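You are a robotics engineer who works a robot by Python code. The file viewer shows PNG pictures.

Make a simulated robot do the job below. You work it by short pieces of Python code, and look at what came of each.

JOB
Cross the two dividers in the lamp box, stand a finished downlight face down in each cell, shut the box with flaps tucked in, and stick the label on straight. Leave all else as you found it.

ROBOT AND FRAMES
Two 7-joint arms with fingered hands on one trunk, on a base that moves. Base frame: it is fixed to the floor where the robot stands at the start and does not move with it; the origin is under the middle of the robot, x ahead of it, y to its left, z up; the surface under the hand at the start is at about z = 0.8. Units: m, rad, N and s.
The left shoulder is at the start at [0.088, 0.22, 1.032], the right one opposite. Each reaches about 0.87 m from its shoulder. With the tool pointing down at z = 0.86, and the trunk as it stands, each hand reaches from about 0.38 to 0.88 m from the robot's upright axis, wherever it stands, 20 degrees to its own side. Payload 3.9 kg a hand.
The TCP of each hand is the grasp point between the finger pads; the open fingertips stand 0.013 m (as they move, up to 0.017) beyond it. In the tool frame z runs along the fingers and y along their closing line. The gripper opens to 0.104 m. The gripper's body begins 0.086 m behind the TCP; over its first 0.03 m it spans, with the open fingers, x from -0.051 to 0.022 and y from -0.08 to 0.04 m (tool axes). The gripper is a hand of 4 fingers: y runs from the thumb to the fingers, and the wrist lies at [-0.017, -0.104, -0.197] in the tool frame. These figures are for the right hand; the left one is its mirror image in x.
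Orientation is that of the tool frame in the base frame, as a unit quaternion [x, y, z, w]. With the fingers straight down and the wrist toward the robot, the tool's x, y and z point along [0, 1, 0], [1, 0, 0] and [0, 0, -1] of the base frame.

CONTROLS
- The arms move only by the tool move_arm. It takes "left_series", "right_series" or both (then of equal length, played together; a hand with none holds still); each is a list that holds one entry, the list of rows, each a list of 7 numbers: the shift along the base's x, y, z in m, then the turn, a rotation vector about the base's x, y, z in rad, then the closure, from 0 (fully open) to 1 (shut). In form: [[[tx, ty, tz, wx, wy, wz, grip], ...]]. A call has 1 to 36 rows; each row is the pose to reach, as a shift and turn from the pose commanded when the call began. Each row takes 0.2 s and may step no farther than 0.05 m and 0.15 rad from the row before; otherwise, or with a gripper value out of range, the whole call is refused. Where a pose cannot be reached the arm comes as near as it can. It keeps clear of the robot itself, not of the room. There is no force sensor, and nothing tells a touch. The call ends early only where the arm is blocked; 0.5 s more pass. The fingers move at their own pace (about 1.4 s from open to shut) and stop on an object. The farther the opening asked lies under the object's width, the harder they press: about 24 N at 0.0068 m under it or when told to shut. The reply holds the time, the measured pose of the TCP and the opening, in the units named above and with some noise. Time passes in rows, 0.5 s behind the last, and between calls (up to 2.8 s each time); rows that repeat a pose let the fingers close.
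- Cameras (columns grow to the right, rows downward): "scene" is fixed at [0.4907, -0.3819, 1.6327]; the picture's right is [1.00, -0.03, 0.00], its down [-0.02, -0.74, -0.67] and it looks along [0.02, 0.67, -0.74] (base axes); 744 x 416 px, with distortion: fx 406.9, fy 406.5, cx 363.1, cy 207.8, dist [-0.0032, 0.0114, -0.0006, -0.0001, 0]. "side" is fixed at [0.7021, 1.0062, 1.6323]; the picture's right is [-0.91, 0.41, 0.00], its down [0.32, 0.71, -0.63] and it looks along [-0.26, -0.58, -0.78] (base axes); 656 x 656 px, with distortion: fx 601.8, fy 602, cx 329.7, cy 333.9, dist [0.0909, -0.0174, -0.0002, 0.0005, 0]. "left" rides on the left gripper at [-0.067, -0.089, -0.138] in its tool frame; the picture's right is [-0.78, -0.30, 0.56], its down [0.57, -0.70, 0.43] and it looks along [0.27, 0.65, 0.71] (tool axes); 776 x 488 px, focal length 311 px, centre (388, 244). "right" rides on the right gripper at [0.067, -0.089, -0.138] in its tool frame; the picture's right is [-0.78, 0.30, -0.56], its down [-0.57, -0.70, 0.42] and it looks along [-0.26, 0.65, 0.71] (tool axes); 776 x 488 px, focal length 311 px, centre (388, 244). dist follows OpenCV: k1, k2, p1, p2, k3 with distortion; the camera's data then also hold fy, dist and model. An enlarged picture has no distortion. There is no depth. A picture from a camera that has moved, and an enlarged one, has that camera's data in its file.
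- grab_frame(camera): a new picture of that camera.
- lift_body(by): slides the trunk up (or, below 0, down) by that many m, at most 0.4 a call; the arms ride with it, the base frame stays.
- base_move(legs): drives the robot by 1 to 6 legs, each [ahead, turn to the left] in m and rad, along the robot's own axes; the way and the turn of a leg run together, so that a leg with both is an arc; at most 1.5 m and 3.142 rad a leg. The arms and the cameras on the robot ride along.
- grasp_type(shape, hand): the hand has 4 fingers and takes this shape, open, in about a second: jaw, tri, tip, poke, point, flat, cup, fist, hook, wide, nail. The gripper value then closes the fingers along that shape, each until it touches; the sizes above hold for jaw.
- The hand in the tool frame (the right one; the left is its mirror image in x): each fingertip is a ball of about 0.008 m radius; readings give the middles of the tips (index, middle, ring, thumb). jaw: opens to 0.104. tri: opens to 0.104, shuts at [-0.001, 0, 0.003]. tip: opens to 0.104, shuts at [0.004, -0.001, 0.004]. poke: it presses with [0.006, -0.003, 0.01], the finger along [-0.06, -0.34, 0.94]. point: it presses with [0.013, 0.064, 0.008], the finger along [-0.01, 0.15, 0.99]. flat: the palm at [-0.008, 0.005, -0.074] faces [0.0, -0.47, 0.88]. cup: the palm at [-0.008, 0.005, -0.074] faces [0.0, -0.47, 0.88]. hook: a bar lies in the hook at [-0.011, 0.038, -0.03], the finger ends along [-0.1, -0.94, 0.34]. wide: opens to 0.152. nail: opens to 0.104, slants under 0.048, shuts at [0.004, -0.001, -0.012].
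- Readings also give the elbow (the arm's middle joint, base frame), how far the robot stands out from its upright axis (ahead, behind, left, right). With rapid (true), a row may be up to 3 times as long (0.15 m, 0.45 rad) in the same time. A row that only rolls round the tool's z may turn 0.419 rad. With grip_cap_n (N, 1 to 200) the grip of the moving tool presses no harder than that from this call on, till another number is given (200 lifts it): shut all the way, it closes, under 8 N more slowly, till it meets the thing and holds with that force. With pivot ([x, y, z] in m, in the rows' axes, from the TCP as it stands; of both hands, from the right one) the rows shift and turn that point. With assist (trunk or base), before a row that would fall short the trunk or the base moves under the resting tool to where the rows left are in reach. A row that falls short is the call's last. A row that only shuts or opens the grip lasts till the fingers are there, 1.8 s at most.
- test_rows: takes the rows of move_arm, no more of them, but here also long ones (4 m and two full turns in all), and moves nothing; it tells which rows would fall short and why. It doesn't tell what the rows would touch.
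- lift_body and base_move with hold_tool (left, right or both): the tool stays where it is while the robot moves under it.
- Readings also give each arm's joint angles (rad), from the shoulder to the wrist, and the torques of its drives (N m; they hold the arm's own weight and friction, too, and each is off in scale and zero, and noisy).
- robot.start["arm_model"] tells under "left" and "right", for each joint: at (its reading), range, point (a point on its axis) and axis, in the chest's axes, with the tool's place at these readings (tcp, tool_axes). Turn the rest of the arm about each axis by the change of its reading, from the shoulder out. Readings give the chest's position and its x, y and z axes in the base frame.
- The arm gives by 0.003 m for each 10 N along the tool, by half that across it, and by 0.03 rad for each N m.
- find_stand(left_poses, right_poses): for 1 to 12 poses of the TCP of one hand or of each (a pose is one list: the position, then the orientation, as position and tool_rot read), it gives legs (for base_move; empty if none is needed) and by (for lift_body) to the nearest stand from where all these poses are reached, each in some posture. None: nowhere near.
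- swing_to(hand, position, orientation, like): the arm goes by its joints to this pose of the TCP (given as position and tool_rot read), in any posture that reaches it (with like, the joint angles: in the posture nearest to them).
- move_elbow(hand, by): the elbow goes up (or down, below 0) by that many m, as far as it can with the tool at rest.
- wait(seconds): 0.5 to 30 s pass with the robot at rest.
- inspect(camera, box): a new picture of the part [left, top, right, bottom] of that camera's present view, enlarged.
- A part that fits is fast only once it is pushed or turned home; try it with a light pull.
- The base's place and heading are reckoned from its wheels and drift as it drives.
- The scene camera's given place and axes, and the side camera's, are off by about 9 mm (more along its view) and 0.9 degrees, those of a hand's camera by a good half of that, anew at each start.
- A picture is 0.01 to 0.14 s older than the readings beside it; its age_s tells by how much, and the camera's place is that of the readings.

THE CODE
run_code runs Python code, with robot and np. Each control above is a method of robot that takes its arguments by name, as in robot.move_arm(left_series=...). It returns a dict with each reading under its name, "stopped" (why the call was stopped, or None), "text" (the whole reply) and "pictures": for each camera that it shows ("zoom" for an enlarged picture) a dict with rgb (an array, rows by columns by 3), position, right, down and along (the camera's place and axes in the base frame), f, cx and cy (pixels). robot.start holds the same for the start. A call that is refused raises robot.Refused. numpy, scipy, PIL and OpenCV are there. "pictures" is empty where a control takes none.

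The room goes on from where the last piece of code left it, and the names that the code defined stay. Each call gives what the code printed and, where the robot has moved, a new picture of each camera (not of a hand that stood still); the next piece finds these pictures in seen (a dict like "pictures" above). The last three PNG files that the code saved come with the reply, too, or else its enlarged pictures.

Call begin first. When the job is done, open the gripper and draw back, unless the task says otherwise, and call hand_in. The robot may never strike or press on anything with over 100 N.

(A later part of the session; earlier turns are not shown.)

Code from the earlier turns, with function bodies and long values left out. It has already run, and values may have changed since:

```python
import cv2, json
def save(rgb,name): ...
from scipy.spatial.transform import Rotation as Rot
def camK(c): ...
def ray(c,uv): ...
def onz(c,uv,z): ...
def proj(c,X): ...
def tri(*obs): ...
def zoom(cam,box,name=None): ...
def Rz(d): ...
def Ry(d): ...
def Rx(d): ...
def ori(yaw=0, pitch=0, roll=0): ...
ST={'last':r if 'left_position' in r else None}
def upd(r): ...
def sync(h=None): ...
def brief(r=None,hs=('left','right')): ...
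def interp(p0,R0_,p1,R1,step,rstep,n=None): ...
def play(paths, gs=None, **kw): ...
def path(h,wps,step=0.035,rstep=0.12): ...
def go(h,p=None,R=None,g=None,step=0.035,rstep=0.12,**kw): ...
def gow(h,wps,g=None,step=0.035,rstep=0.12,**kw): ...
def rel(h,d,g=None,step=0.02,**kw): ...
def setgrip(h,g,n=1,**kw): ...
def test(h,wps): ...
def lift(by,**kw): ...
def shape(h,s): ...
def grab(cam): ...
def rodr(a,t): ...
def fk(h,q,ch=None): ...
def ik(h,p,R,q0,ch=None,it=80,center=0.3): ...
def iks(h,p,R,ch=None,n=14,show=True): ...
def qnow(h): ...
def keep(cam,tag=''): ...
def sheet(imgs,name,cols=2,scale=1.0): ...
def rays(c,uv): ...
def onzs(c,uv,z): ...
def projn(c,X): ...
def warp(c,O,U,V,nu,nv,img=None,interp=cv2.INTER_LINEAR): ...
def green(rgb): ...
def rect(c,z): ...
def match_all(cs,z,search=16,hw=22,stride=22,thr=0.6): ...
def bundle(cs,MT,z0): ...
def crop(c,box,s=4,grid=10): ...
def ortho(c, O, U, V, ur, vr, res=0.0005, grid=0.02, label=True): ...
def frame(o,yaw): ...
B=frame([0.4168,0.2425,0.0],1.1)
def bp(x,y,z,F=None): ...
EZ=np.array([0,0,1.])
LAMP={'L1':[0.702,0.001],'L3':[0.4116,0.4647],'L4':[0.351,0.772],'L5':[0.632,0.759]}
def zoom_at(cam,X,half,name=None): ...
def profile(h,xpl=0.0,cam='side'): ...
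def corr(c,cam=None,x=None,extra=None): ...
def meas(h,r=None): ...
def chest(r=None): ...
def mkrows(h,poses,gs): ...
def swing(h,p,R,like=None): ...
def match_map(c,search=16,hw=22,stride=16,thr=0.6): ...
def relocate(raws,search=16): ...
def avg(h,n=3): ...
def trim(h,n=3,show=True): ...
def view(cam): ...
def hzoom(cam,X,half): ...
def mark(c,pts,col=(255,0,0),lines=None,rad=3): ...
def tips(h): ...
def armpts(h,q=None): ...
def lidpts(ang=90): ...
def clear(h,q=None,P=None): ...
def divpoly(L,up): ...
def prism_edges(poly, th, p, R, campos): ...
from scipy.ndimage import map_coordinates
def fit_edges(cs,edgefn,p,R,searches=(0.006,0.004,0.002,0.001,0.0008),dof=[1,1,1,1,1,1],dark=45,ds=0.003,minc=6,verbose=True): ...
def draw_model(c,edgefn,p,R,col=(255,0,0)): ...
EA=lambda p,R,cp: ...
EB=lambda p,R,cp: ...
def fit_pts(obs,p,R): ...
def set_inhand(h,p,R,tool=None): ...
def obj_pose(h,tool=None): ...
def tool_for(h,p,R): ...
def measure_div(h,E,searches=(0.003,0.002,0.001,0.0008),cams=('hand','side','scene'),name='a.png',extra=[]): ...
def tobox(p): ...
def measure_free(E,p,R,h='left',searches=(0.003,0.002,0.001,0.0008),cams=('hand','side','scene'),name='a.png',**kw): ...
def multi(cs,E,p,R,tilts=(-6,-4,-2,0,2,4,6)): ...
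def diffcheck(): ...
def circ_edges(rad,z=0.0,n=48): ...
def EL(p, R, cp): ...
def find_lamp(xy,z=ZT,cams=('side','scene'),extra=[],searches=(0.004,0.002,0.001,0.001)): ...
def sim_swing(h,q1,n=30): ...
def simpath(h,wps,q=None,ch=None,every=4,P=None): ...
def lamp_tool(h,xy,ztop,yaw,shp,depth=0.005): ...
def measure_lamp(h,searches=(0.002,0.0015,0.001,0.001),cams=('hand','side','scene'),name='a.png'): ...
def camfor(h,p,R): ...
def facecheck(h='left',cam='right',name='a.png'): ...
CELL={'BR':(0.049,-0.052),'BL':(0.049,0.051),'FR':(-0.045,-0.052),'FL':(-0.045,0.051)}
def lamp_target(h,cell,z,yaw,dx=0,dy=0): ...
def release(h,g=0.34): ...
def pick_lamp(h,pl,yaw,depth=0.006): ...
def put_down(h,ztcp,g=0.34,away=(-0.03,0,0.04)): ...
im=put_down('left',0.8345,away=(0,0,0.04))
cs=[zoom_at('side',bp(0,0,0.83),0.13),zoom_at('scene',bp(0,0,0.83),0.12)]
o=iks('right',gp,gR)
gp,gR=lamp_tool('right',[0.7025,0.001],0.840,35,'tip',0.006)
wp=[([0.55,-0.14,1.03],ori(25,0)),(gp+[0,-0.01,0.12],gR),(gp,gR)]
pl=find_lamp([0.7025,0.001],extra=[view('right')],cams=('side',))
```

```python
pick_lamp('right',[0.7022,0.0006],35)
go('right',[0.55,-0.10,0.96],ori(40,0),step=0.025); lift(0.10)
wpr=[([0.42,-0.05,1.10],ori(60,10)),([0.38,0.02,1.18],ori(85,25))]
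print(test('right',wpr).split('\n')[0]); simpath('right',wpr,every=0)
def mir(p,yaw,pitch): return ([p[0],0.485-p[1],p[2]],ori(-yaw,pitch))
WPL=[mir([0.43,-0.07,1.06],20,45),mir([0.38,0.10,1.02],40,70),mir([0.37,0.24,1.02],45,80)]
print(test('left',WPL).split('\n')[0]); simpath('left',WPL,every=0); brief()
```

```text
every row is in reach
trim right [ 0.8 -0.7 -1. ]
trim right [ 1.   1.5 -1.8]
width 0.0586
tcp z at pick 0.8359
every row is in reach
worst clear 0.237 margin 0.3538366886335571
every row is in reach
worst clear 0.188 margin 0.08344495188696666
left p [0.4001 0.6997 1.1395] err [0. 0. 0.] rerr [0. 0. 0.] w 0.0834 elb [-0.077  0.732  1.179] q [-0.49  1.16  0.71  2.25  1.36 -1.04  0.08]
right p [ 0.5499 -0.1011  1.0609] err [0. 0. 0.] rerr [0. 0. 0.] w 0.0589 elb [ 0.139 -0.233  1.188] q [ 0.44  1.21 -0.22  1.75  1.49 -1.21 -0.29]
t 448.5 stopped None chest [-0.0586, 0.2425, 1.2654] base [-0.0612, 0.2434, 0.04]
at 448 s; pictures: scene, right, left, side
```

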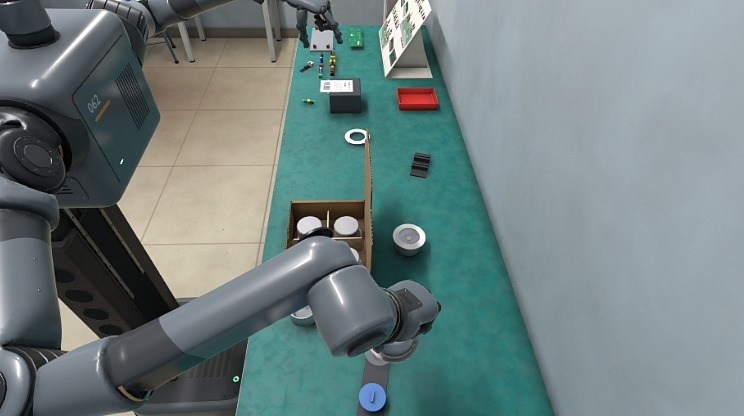

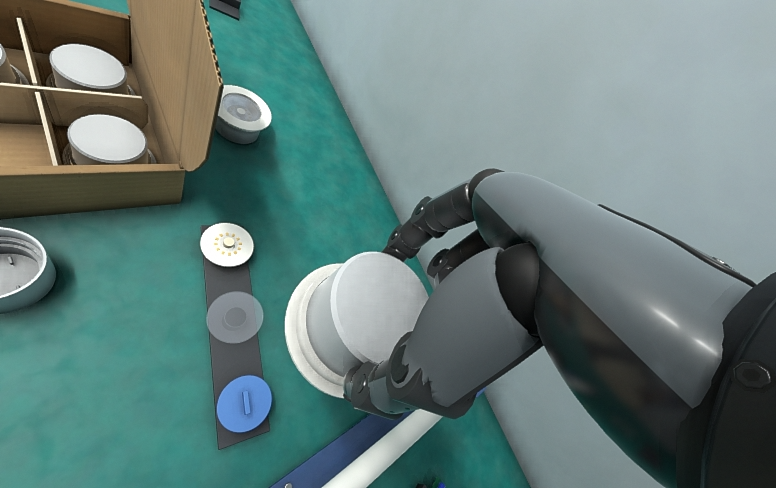

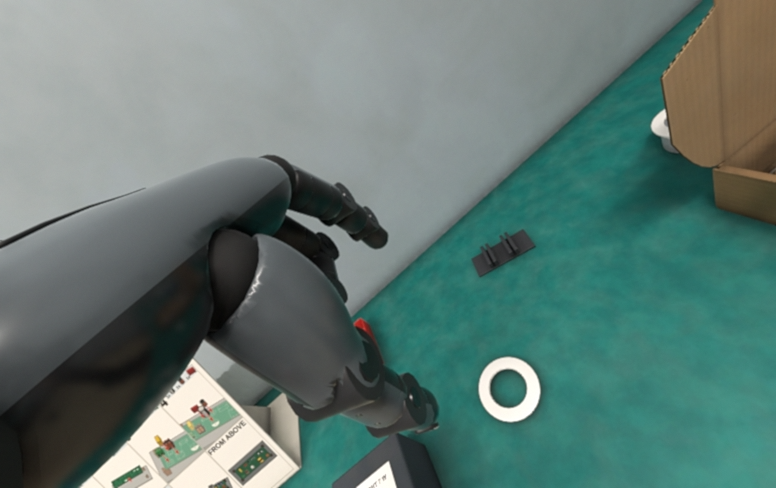

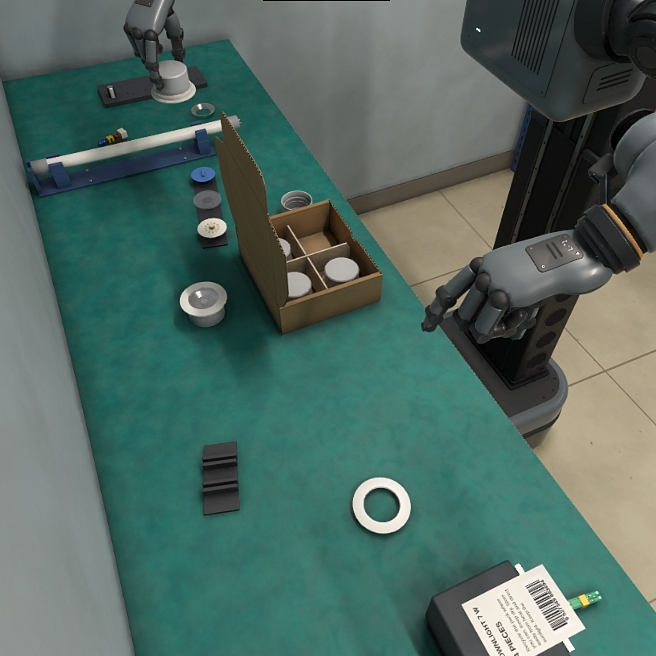

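```python
gow('right',wpr,step=0.025); gow('left',WPL); facecheck('right','left','b.png')
PARKL=([0.42,0.66,1.12],ori(-10,20))
gow('left',[WPL[1],WPL[0],PARKL])
gow('right',[([0.39,0.02,1.08],ori(55,5)),([0.375,0.10,0.98],ori(45,0))],step=0.025)
p,R,tool,cs=measure_lamp('right',cams=('hand','side')); brief()
```

```text
lamp [0.3711 0.1024 0.9458] box [-0.0484 -0.1392  0.9458] axis [-0.0487  0.0639  0.9968] w 0.0587
left p [0.4215 0.6608 1.1195] err [ 0.0015  0.0008 -0.0005] rerr [-0.001  0.001 -0.   ] w 0.0834 elb [-0.066  0.718  1.136] q [-0.38  1.02  0.52  2.32  1.13 -0.99  0.15]
right p [0.3743 0.1009 0.9818] err [-0.0007  0.0009  0.0018] rerr [ 0.005 -0.004  0.002] w 0.0587 elb [ 0.07  -0.241  1.154] q [ 0.09  1.2  -0.47  2.5   0.86 -1.02  0.33]
t 462.7 stopped None chest [-0.0584, 0.2431, 1.2665] base [-0.0611, 0.2434, 0.04]
at 463 s; pictures: scene, right, left, side, b.png, a.png
```

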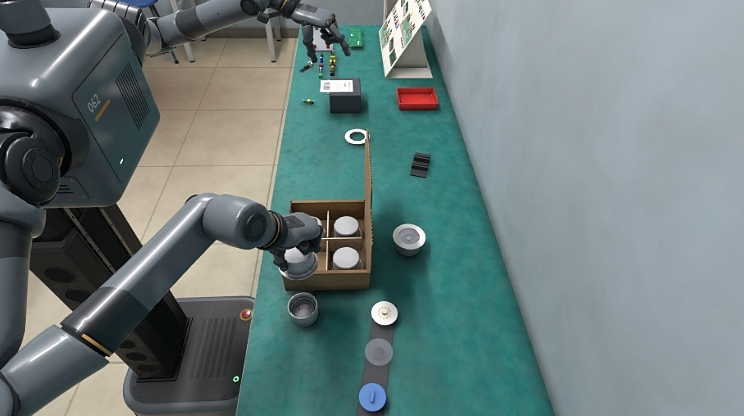

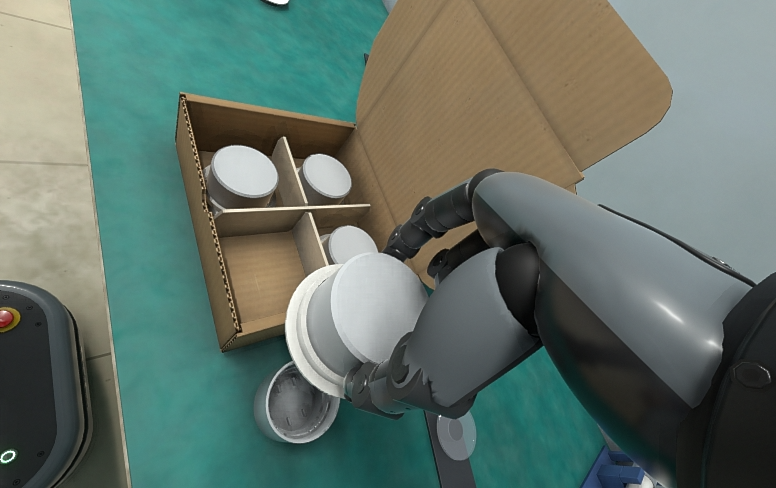

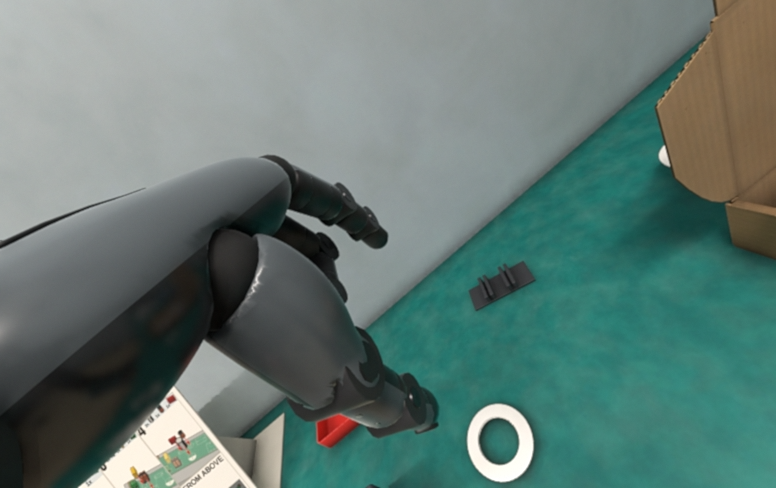

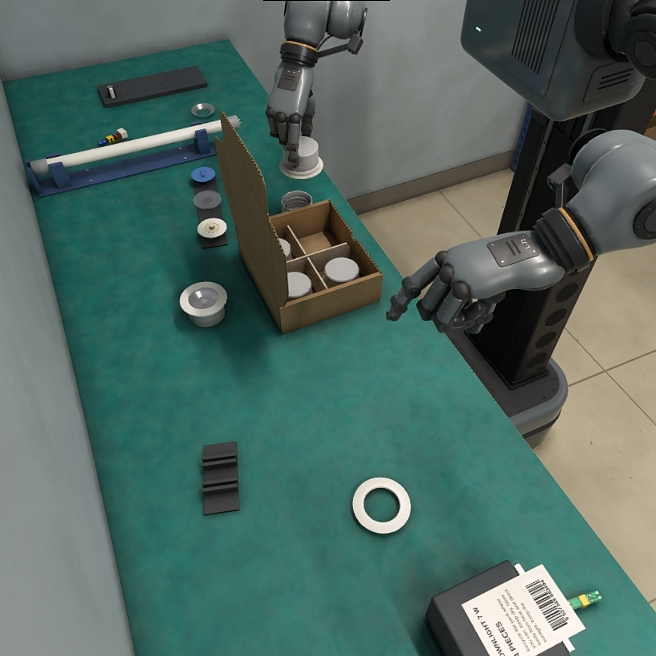

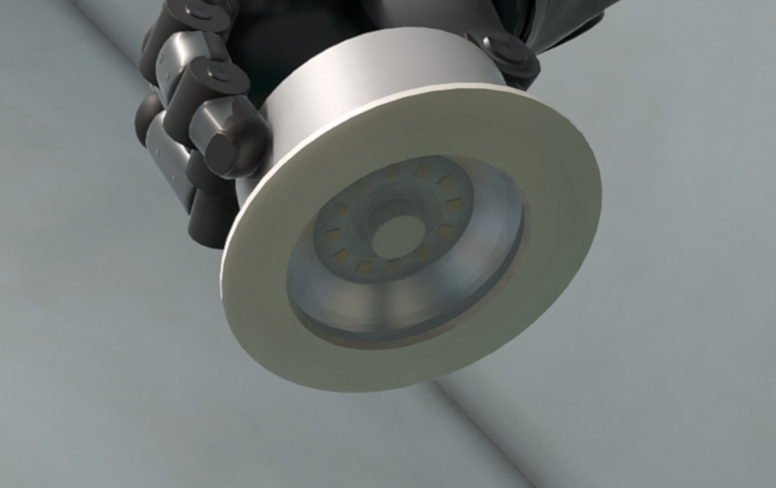

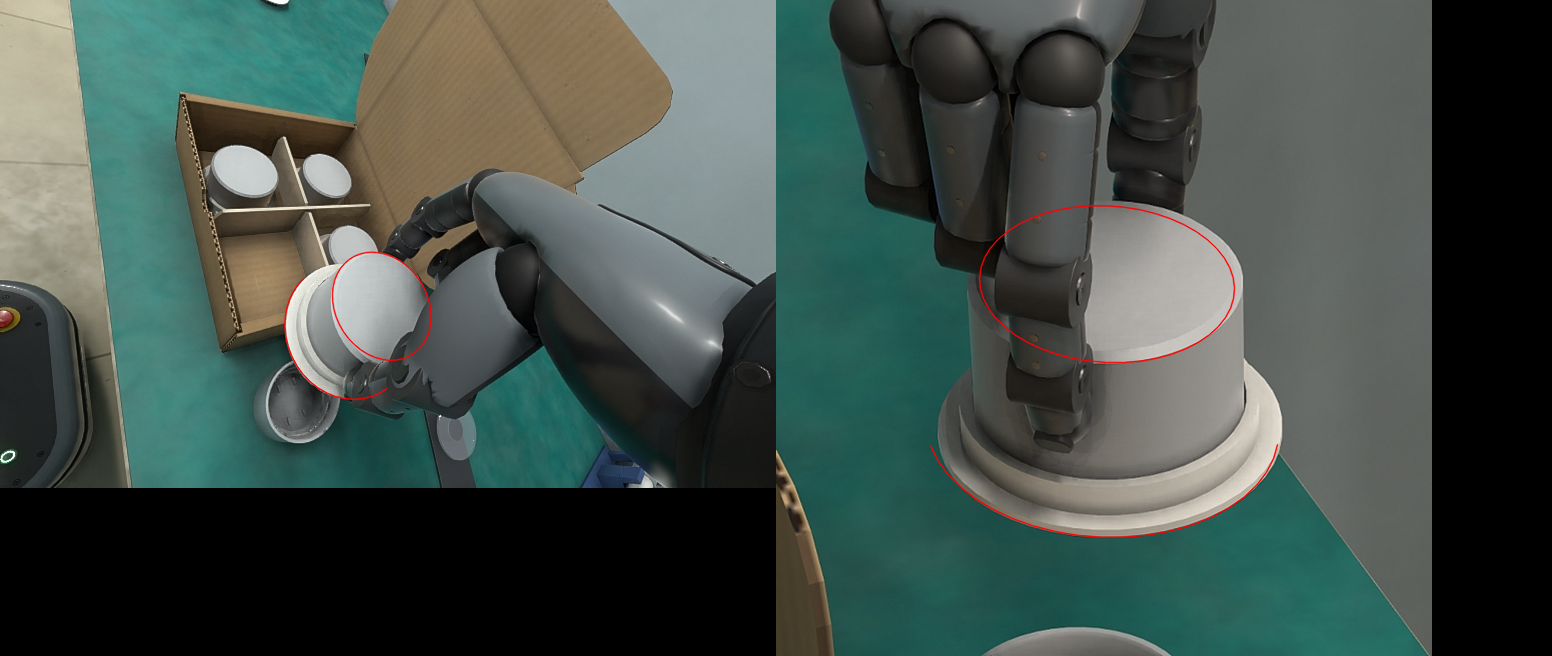

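```python
set_inhand('right',p,Rot.from_rotvec(R.as_rotvec()*0.6),tool)
CELL['FR']=(-0.046,-0.053)
wp=[lamp_target('right','FR',0.90,45),lamp_target('right','FR',0.802,45)]
print(test('right',wp).split('\n')[0]); simpath('right',wp,every=0)
gow('right',wp[:1],step=0.025); trim('right'); go('right',*lamp_target('right','FR',0.875,45),step=0.01); trim('right')
cs=[view('right'),zoom_at('scene',obj_pose('right')[0],0.09),zoom_at('side',obj_pose('right')[0],0.09)]
sheet([ortho(c,bp(0,0,0.876),-B['ey'],B['ex'],(-0.03,0.13),(-0.12,0.03),res=0.0003,grid=0.01) for c in cs],'b.png',cols=3)
```

```text
every row is in reach
worst clear 0.125 margin 0.05709510527915196
trim right [-1.5 -0.6  3.4]
trim right [ 1.2  1.3 -1.3]
at 469 s; pictures: scene, right, side, b.png
```

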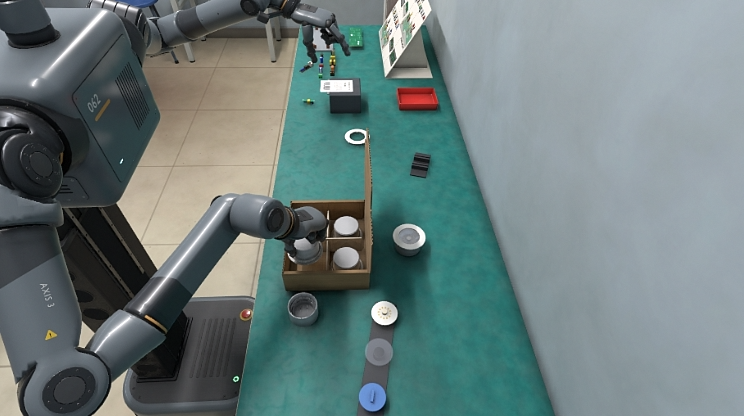

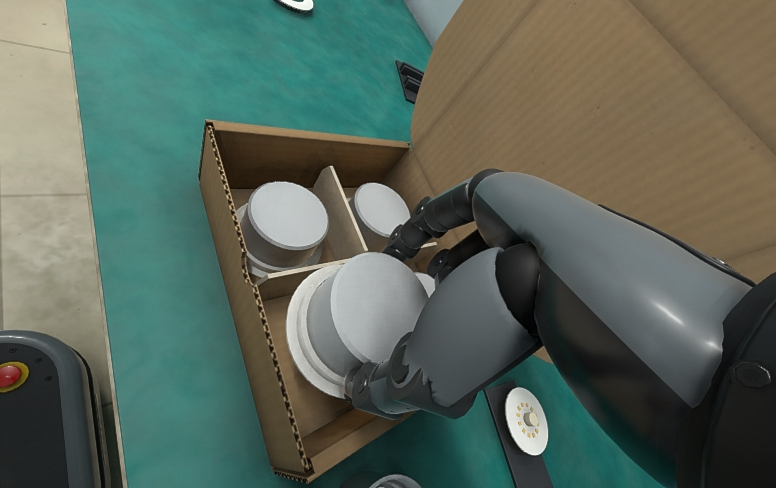

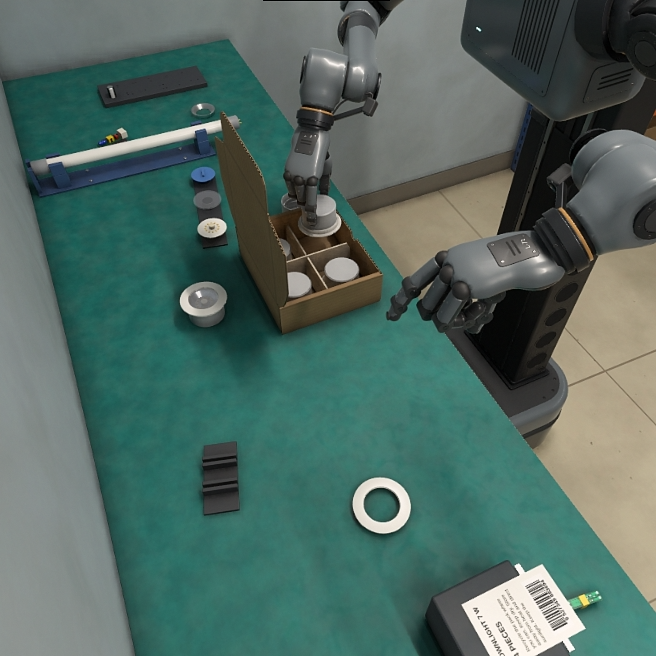

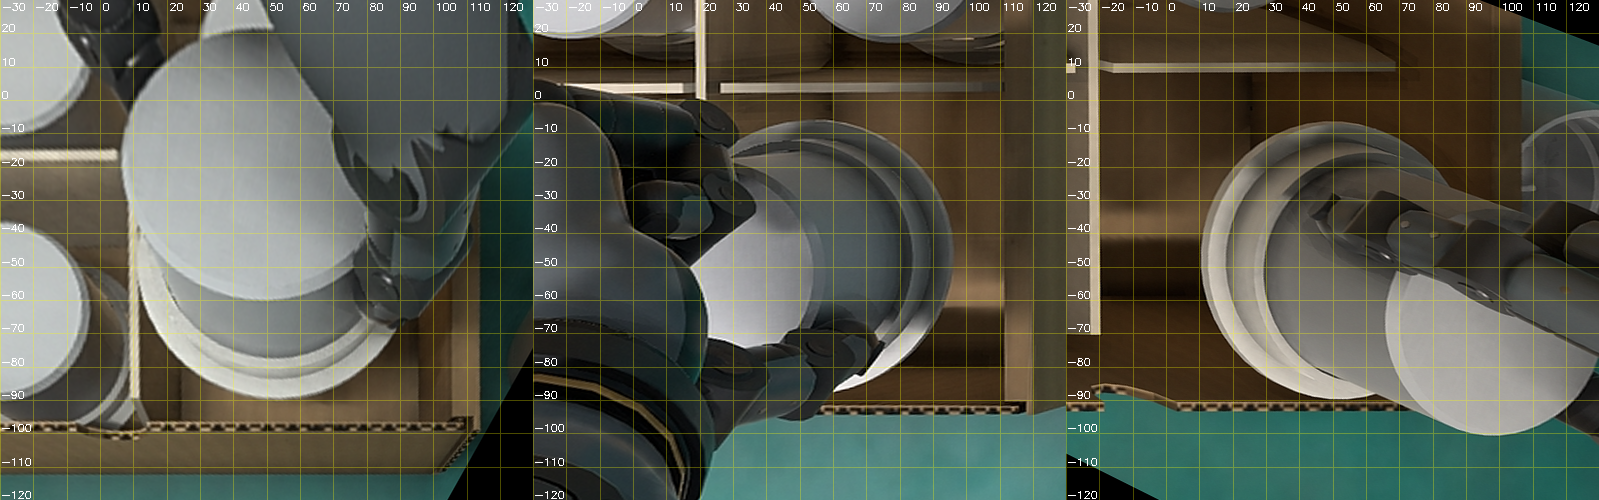

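```python
rel('right',B['ex']*0.0015)
im=put_down('right',0.8372,away=(0,0,0.04))
gow('right',[([0.37,0.10,1.0],ori(35,0)),([0.39,0.04,1.06],ori(20,-10))],g=0.2)
cs=[view('right'),zoom_at('side',bp(0,0,0.83),0.13),zoom_at('scene',bp(0,0,0.83),0.12)]
sheet([c['rgb'] for c in cs]+[im[0]],'b.png')
sheet([ortho(c,bp(0,0,0.8425),-B['ey'],B['ex'],(-0.12,0.12),(-0.11,0.11),res=0.0004,grid=0.01) for c in cs],'a.png',cols=3)
```

```text
trim right [-0.3 -0.9  0.7]
right p [0.3762 0.1849 0.8382] err [-0.0014 -0.0008  0.001 ] rerr [-0.005  0.     0.004] w 0.0585 elb [ 0.092 -0.172  1.058] q [ 0.17  0.82 -0.89  2.12  0.44 -0.9   0.36]
t 474.7 stopped None chest [-0.0594, 0.2421, 1.2689] base [-0.0612, 0.2434, 0.04]
0.0585
open 0.07
at 482 s; pictures: scene, right, side, b.png, a.png
```

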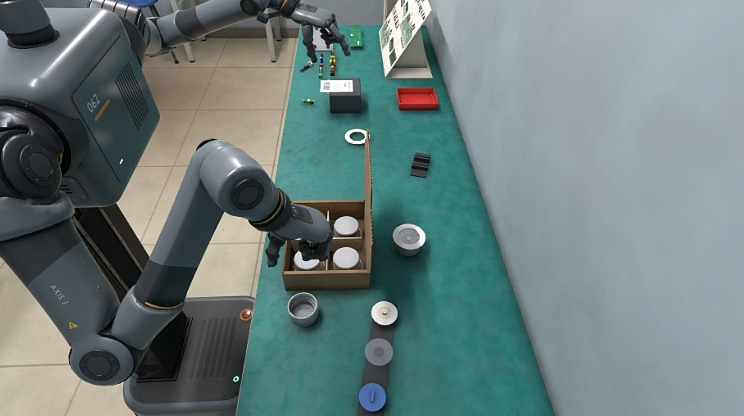

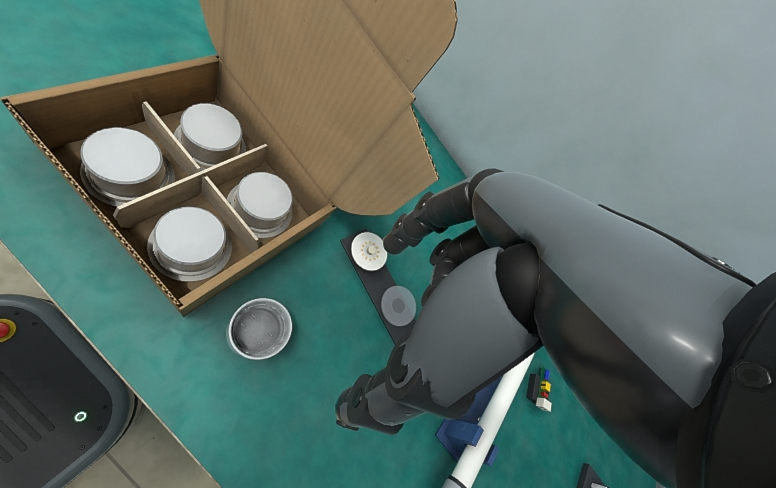

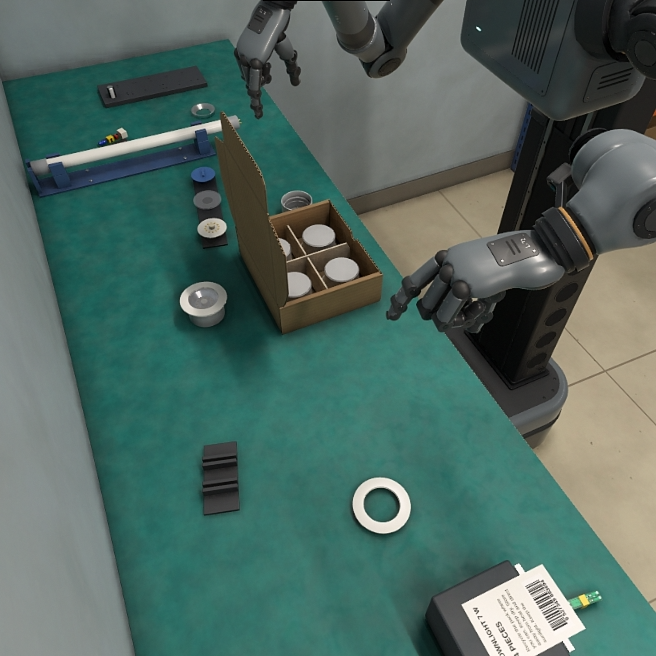

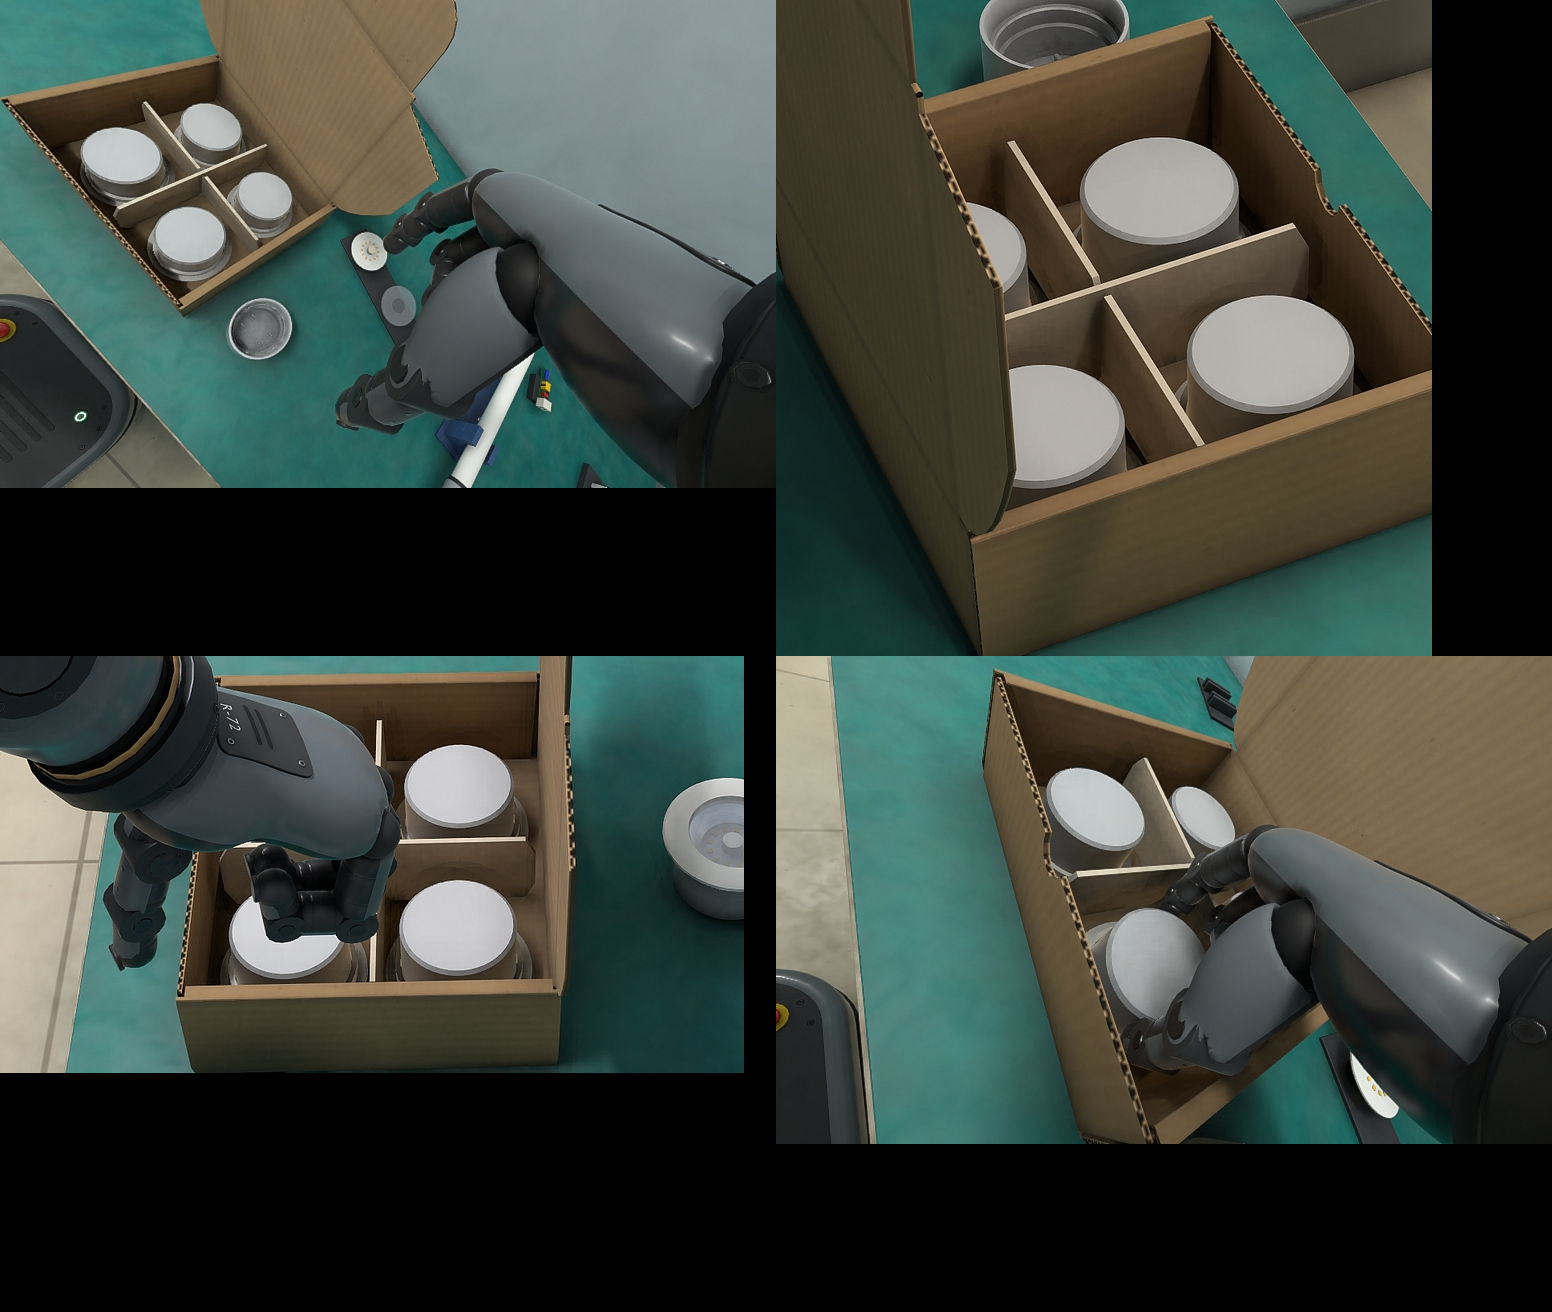

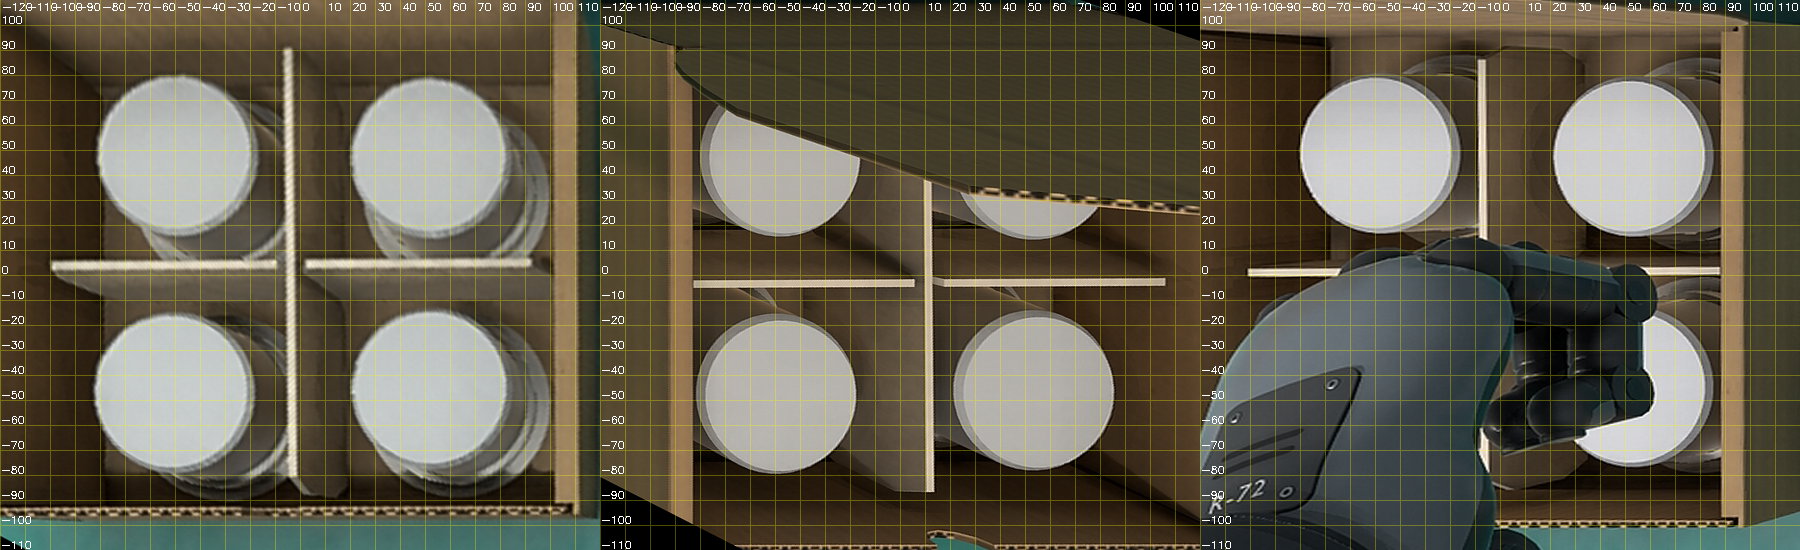

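```python
go('right',[0.42,-0.16,1.10],ori(10,10))
Rv=ori(-20,0,45); print(test('left',[([0.46,0.68,1.12],Rv)]).split('\n')[0])
go('left',[0.46,0.68,1.12],Rv)
ims=[]
def profile(h,xpl=0.0,cam='side'):
    upd(robot.wait(seconds=0.5)); p,R=meas(h); M=R.as_matrix()
    z=zoom_at(cam,p+M@np.array([0,0.0,-0.05]),0.13)
    return ortho(z,p+M[:,0]*xpl,M[:,1],-M[:,2],(-0.10,0.13),(-0.03,0.16),res=0.0003,grid=0.01)
for s,g in [('point',0),('poke',0),('hook',0),('flat',0)]:
    shape('left',s); upd(robot.wait(seconds=1)); ims.append(profile('left',0.0)); print(s,ST['last']['left_fingertips'])
sheet(ims,'a.png')
```

```text
every row is in reach
point [[-0.0134, 0.0625, 0.0006], [0.011, -0.0067, -0.056], [0.0305, -0.0102, -0.061], [-0.0189, 0.0299, -0.0261]]
poke [[-0.0069, -0.0001, 0.0033], [0.011, -0.004, -0.0442], [0.0291, -0.007, -0.0533], [-0.0062, -0.0034, -0.0398]]
hook [[-0.0097, 0.0342, -0.016], [0.0113, 0.0373, -0.0108], [0.0332, 0.0322, -0.0143], [-0.0501, 0.0474, -0.041]]
flat [[-0.0166, 0.0955, -0.0238], [0.011, 0.1055, -0.0183], [0.0395, 0.0975, -0.0247], [-0.0407, 0.0575, -0.0477]]
at 497 s; pictures: scene, right, left, side, a.png
```

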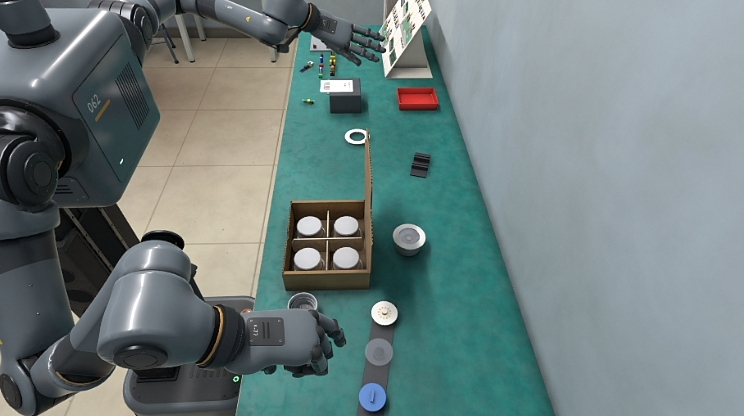

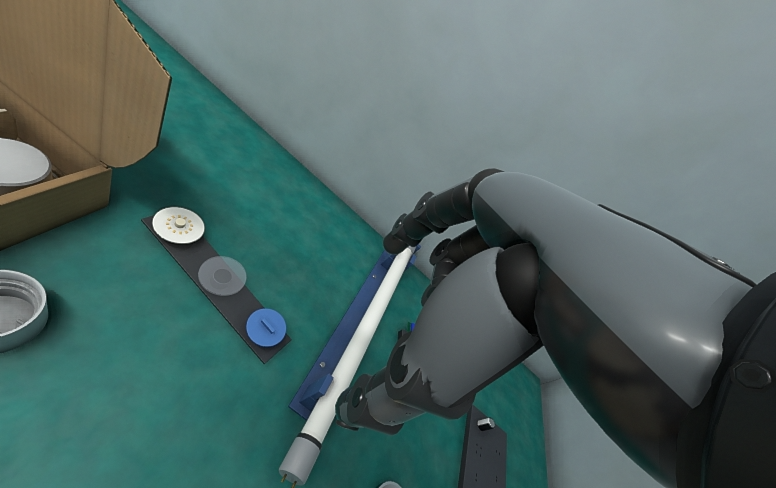

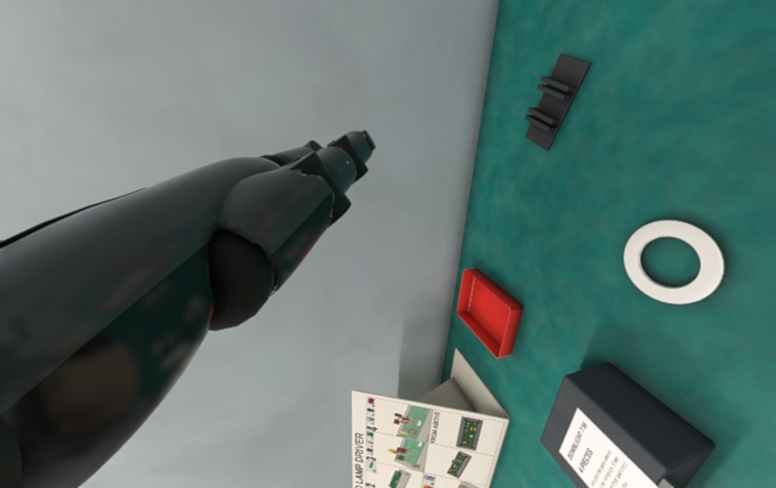

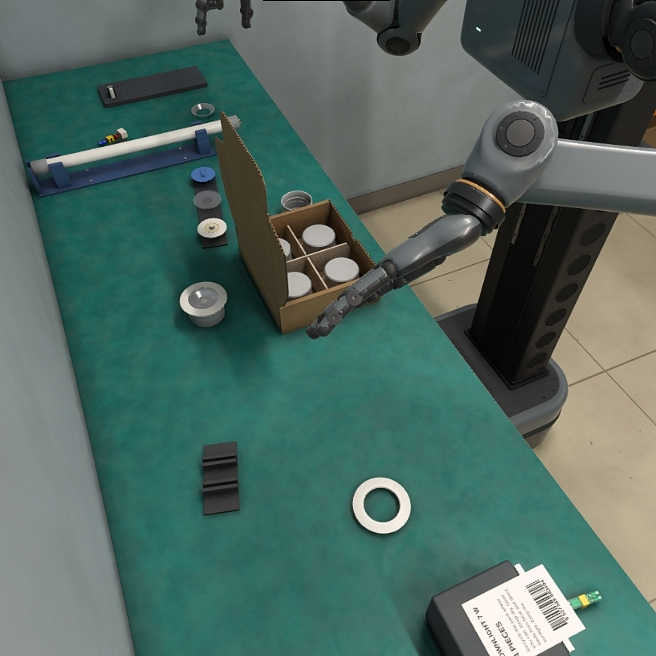

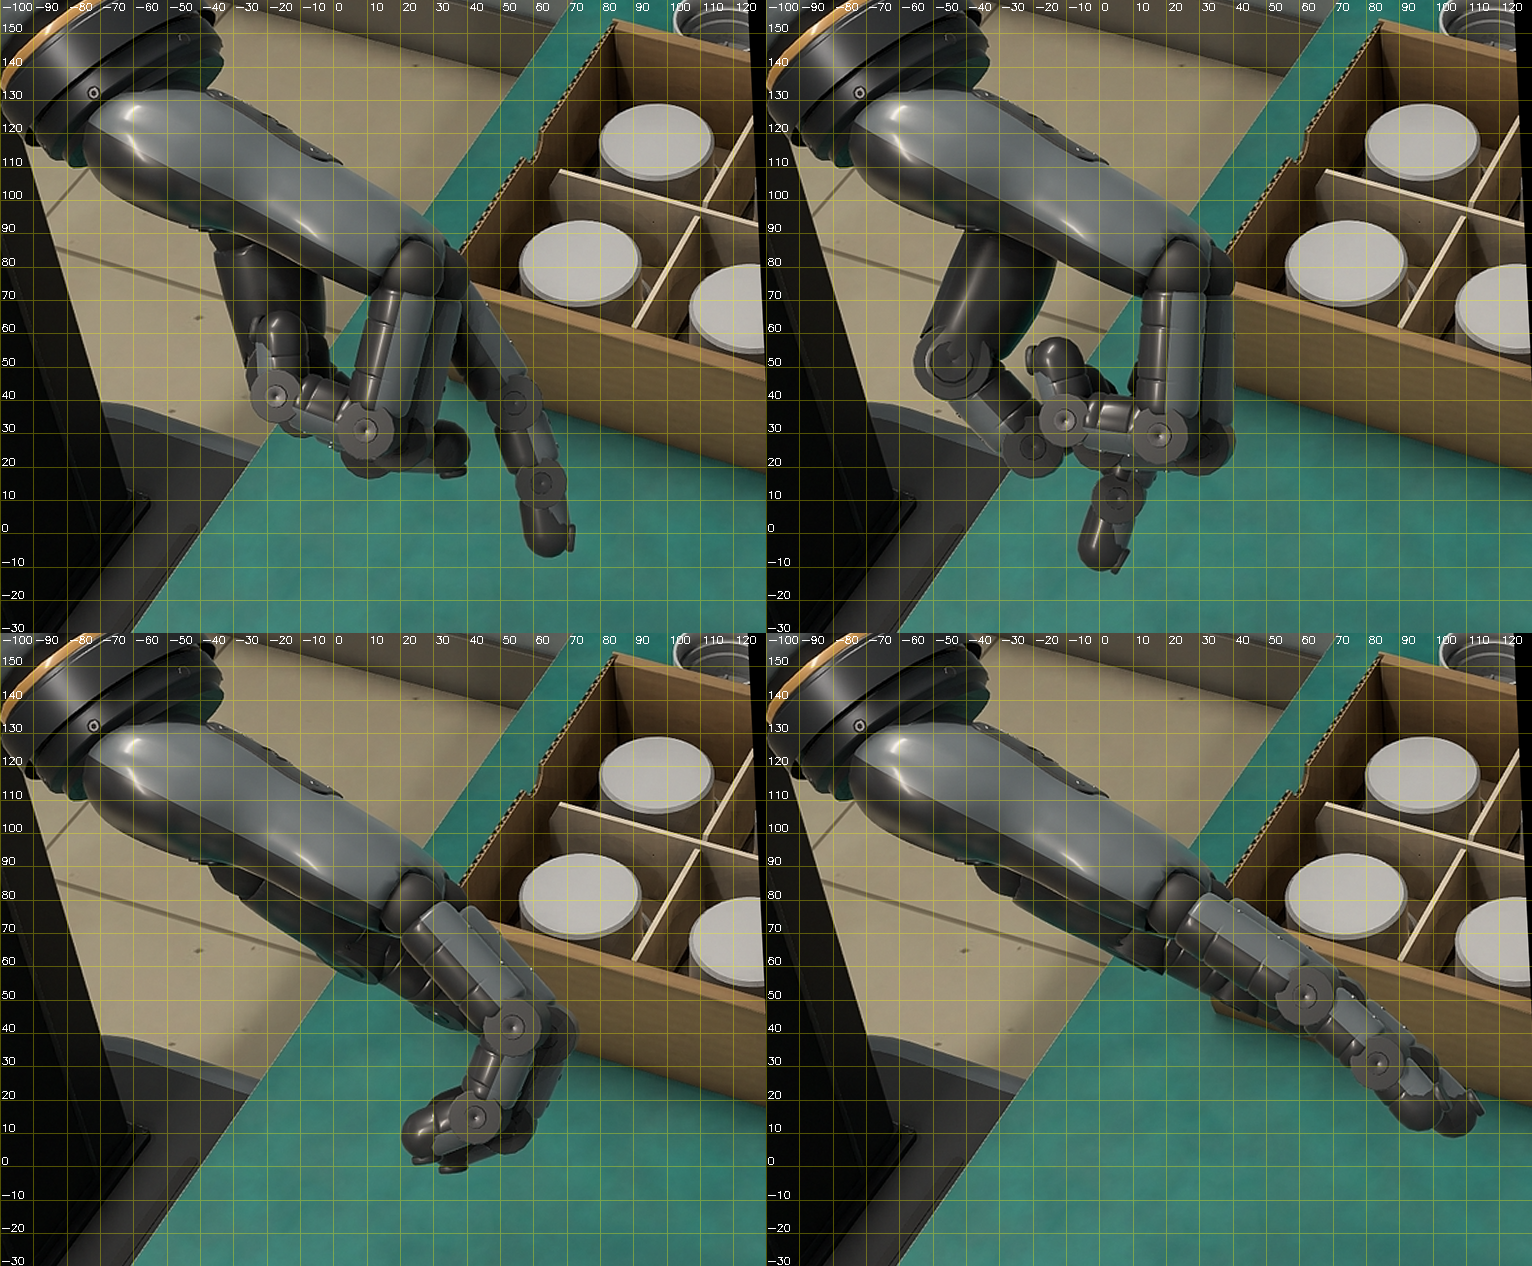

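```python
HX,HZ=0.0985,0.870
def lidframe(al):
    a=np.radians(al); s=-B['ex']*np.cos(a)+EZ*np.sin(a); n=-B['ex']*np.sin(a)-EZ*np.cos(a); return bp(HX,0,HZ),s,n
def LP_(al,s,y,n=0.):
    o,es,en=lidframe(al); return o+es*s+B['ey']*y+en*n
WING=np.array([(0.004,0),(0.006,0.014),(0.02,0.028),(0.048,0.045),(0.08,0.06),(0.162,0.06),(0.183,0)])
def wingpt(al,sg,ph,s,d,off=0.):
    f=np.radians(ph); return LP_(al,s,sg*(0.102+d*np.cos(f)+off*np.sin(f)),d*np.sin(f)-off*np.cos(f))
def flappt(al,ps,t,y,off=0.):
    f=np.radians(ps); return LP_(al,0.189+t*np.cos(f)+off*np.sin(f),y,t*np.sin(f)-off*np.cos(f))
FLAP=[(0,0.098),(0.043,0.098),(0.057,0.092),(0.063,0.078),(0.063,-0.078),(0.057,-0.092),(0.043,-0.098),(0,-0.098)]
def parts(st):
    al,pl_,pr_,ps=st
    return dict(lid=[LP_(al,0,0.102),LP_(al,0.189,0.102),LP_(al,0.189,-0.102),LP_(al,0,-0.102)],L=[wingpt(al,1,pl_,s,d) for s,d in WING],R=[wingpt(al,-1,pr_,s,d) for s,d in WING],F=[flappt(al,ps,t,y) for t,y in FLAP],
      rim=[bp(0.0995,0.115,0.869),bp(-0.098,0.115,0.869),bp(-0.098,-0.115,0.869),bp(0.0995,-0.115,0.869)])
LS=[90.,0.,0.,0.]
def overlay(c,st=None):
    P=parts(st or LS); im=np.array(c['rgb']).astype(np.uint8)
    for k,col in (('rim',(0,255,255)),('lid',(255,255,0)),('L',(255,0,0)),('R',(0,255,0)),('F',(255,0,255))):
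        im=mark(dict(c,rgb=im),[],col=col,lines=[P[k]])
    return im
def boxviews(hands=(),half=0.2,cen=(0.03,0,0.96)):
    return [zoom_at('side',bp(*cen),half),zoom_at('scene',bp(*cen),half)]+[view(h) for h in hands]
def edge_score(cs,pts):
    pts=np.array(pts); P=np.concatenate([a+np.linspace(0,1,max(2,int(np.linalg.norm(b-a)/0.004)))[:,None]*(b-a) for a,b in zip(pts[:-1],pts[1:])]); sc=0
    for c in cs:
        if '_g' not in c:
            im=cv2.GaussianBlur(np.asarray(c['rgb']).astype(np.float32),(0,0),1.2)
            g=np.sqrt((cv2.Sobel(im,-1,1,0)**2+cv2.Sobel(im,-1,0,1)**2).sum(2))/8; c['_g']=cv2.GaussianBlur(np.minimum(g,8),(0,0),1.5)
        uv=np.nan_to_num(projn(c,P),nan=-10); sc+=map_coordinates(c['_g'],[uv[:,1],uv[:,0]],order=1,cval=0).mean()
    return sc
def scan(cs,st,i,rng_):
    best=[]
    for v in rng_:
        s=list(st); s[i]=v; P=parts(s)
        best.append(sum(edge_score(cs,P[k]) for k in (['lid','L','R','F'] if i==0 else [['','L','R','F'][i]])))
    k=int(np.argmax(best)); s=list(st); s[i]=float(rng_[k]); return s
def fitlid(cs,st,w=(8,25,25,25),it=2):
    for k in range(it):
        for i in range(4):
            if w[i]: st=scan(cs,st,i,np.arange(st[i]-w[i],st[i]+w[i]+.01,0.5 if i==0 else 1.0))
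    print('lid state',st); return st
def tip_pose(h,P,R,tip=None):
    tip=np.array(tip if tip is not None else [(-1 if h=='left' else 1)*0.012,0.059,0.003]); return np.array(P)-R.apply(tip),R
shape('left','jaw')
RW=ori(B['yaw'],15)
P1=wingpt(90,1,0,0.14,0.047,0.016)
wp=[([0.46,0.60,1.10],RW),tip_pose('left',P1+[0,0.06,0.0],RW),tip_pose('left',P1,RW)]
print(test('left',wp).split('\n')[0]); simpath('left',wp,every=0)
gow('left',wp,step=0.025); trim('left'); brief(); print(tobox(tips('left')))
cs=boxviews(['left','right']); sheet([overlay(c) for c in cs],'a.png')
```

```text
every row is in reach
worst clear 0.106 margin 0.15273611444533453
trim left [-0.4  1.   0.9]
left p [0.4721 0.4042 0.9965] err [ 0.0017 -0.0004 -0.0011] rerr [ 0.002  0.002 -0.003] w 0.0935 elb [0.077 0.652 1.057] q [ 0.22  0.75 -0.66  2.25 -0.01 -1.31  0.99]
right p [ 0.4179 -0.1589  1.1001] err [-0.0021  0.0011  0.0001] rerr [-0.005  0.003  0.005] w 0.0826 elb [ 0.043 -0.145  1.03 ] q [-0.04  0.57  0.52  2.34  0.87 -1.62 -0.03]
t 504.6 stopped None chest [-0.0595, 0.2427, 1.2674] base [-0.0611, 0.2434, 0.04]
[[0.1162 0.1482 1.0084]
 [0.1174 0.1721 1.0079]
 [0.1165 0.1957 1.0123]
 [0.0003 0.1608 0.9804]]
at 505 s; pictures: scene, left, side, a.png
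```

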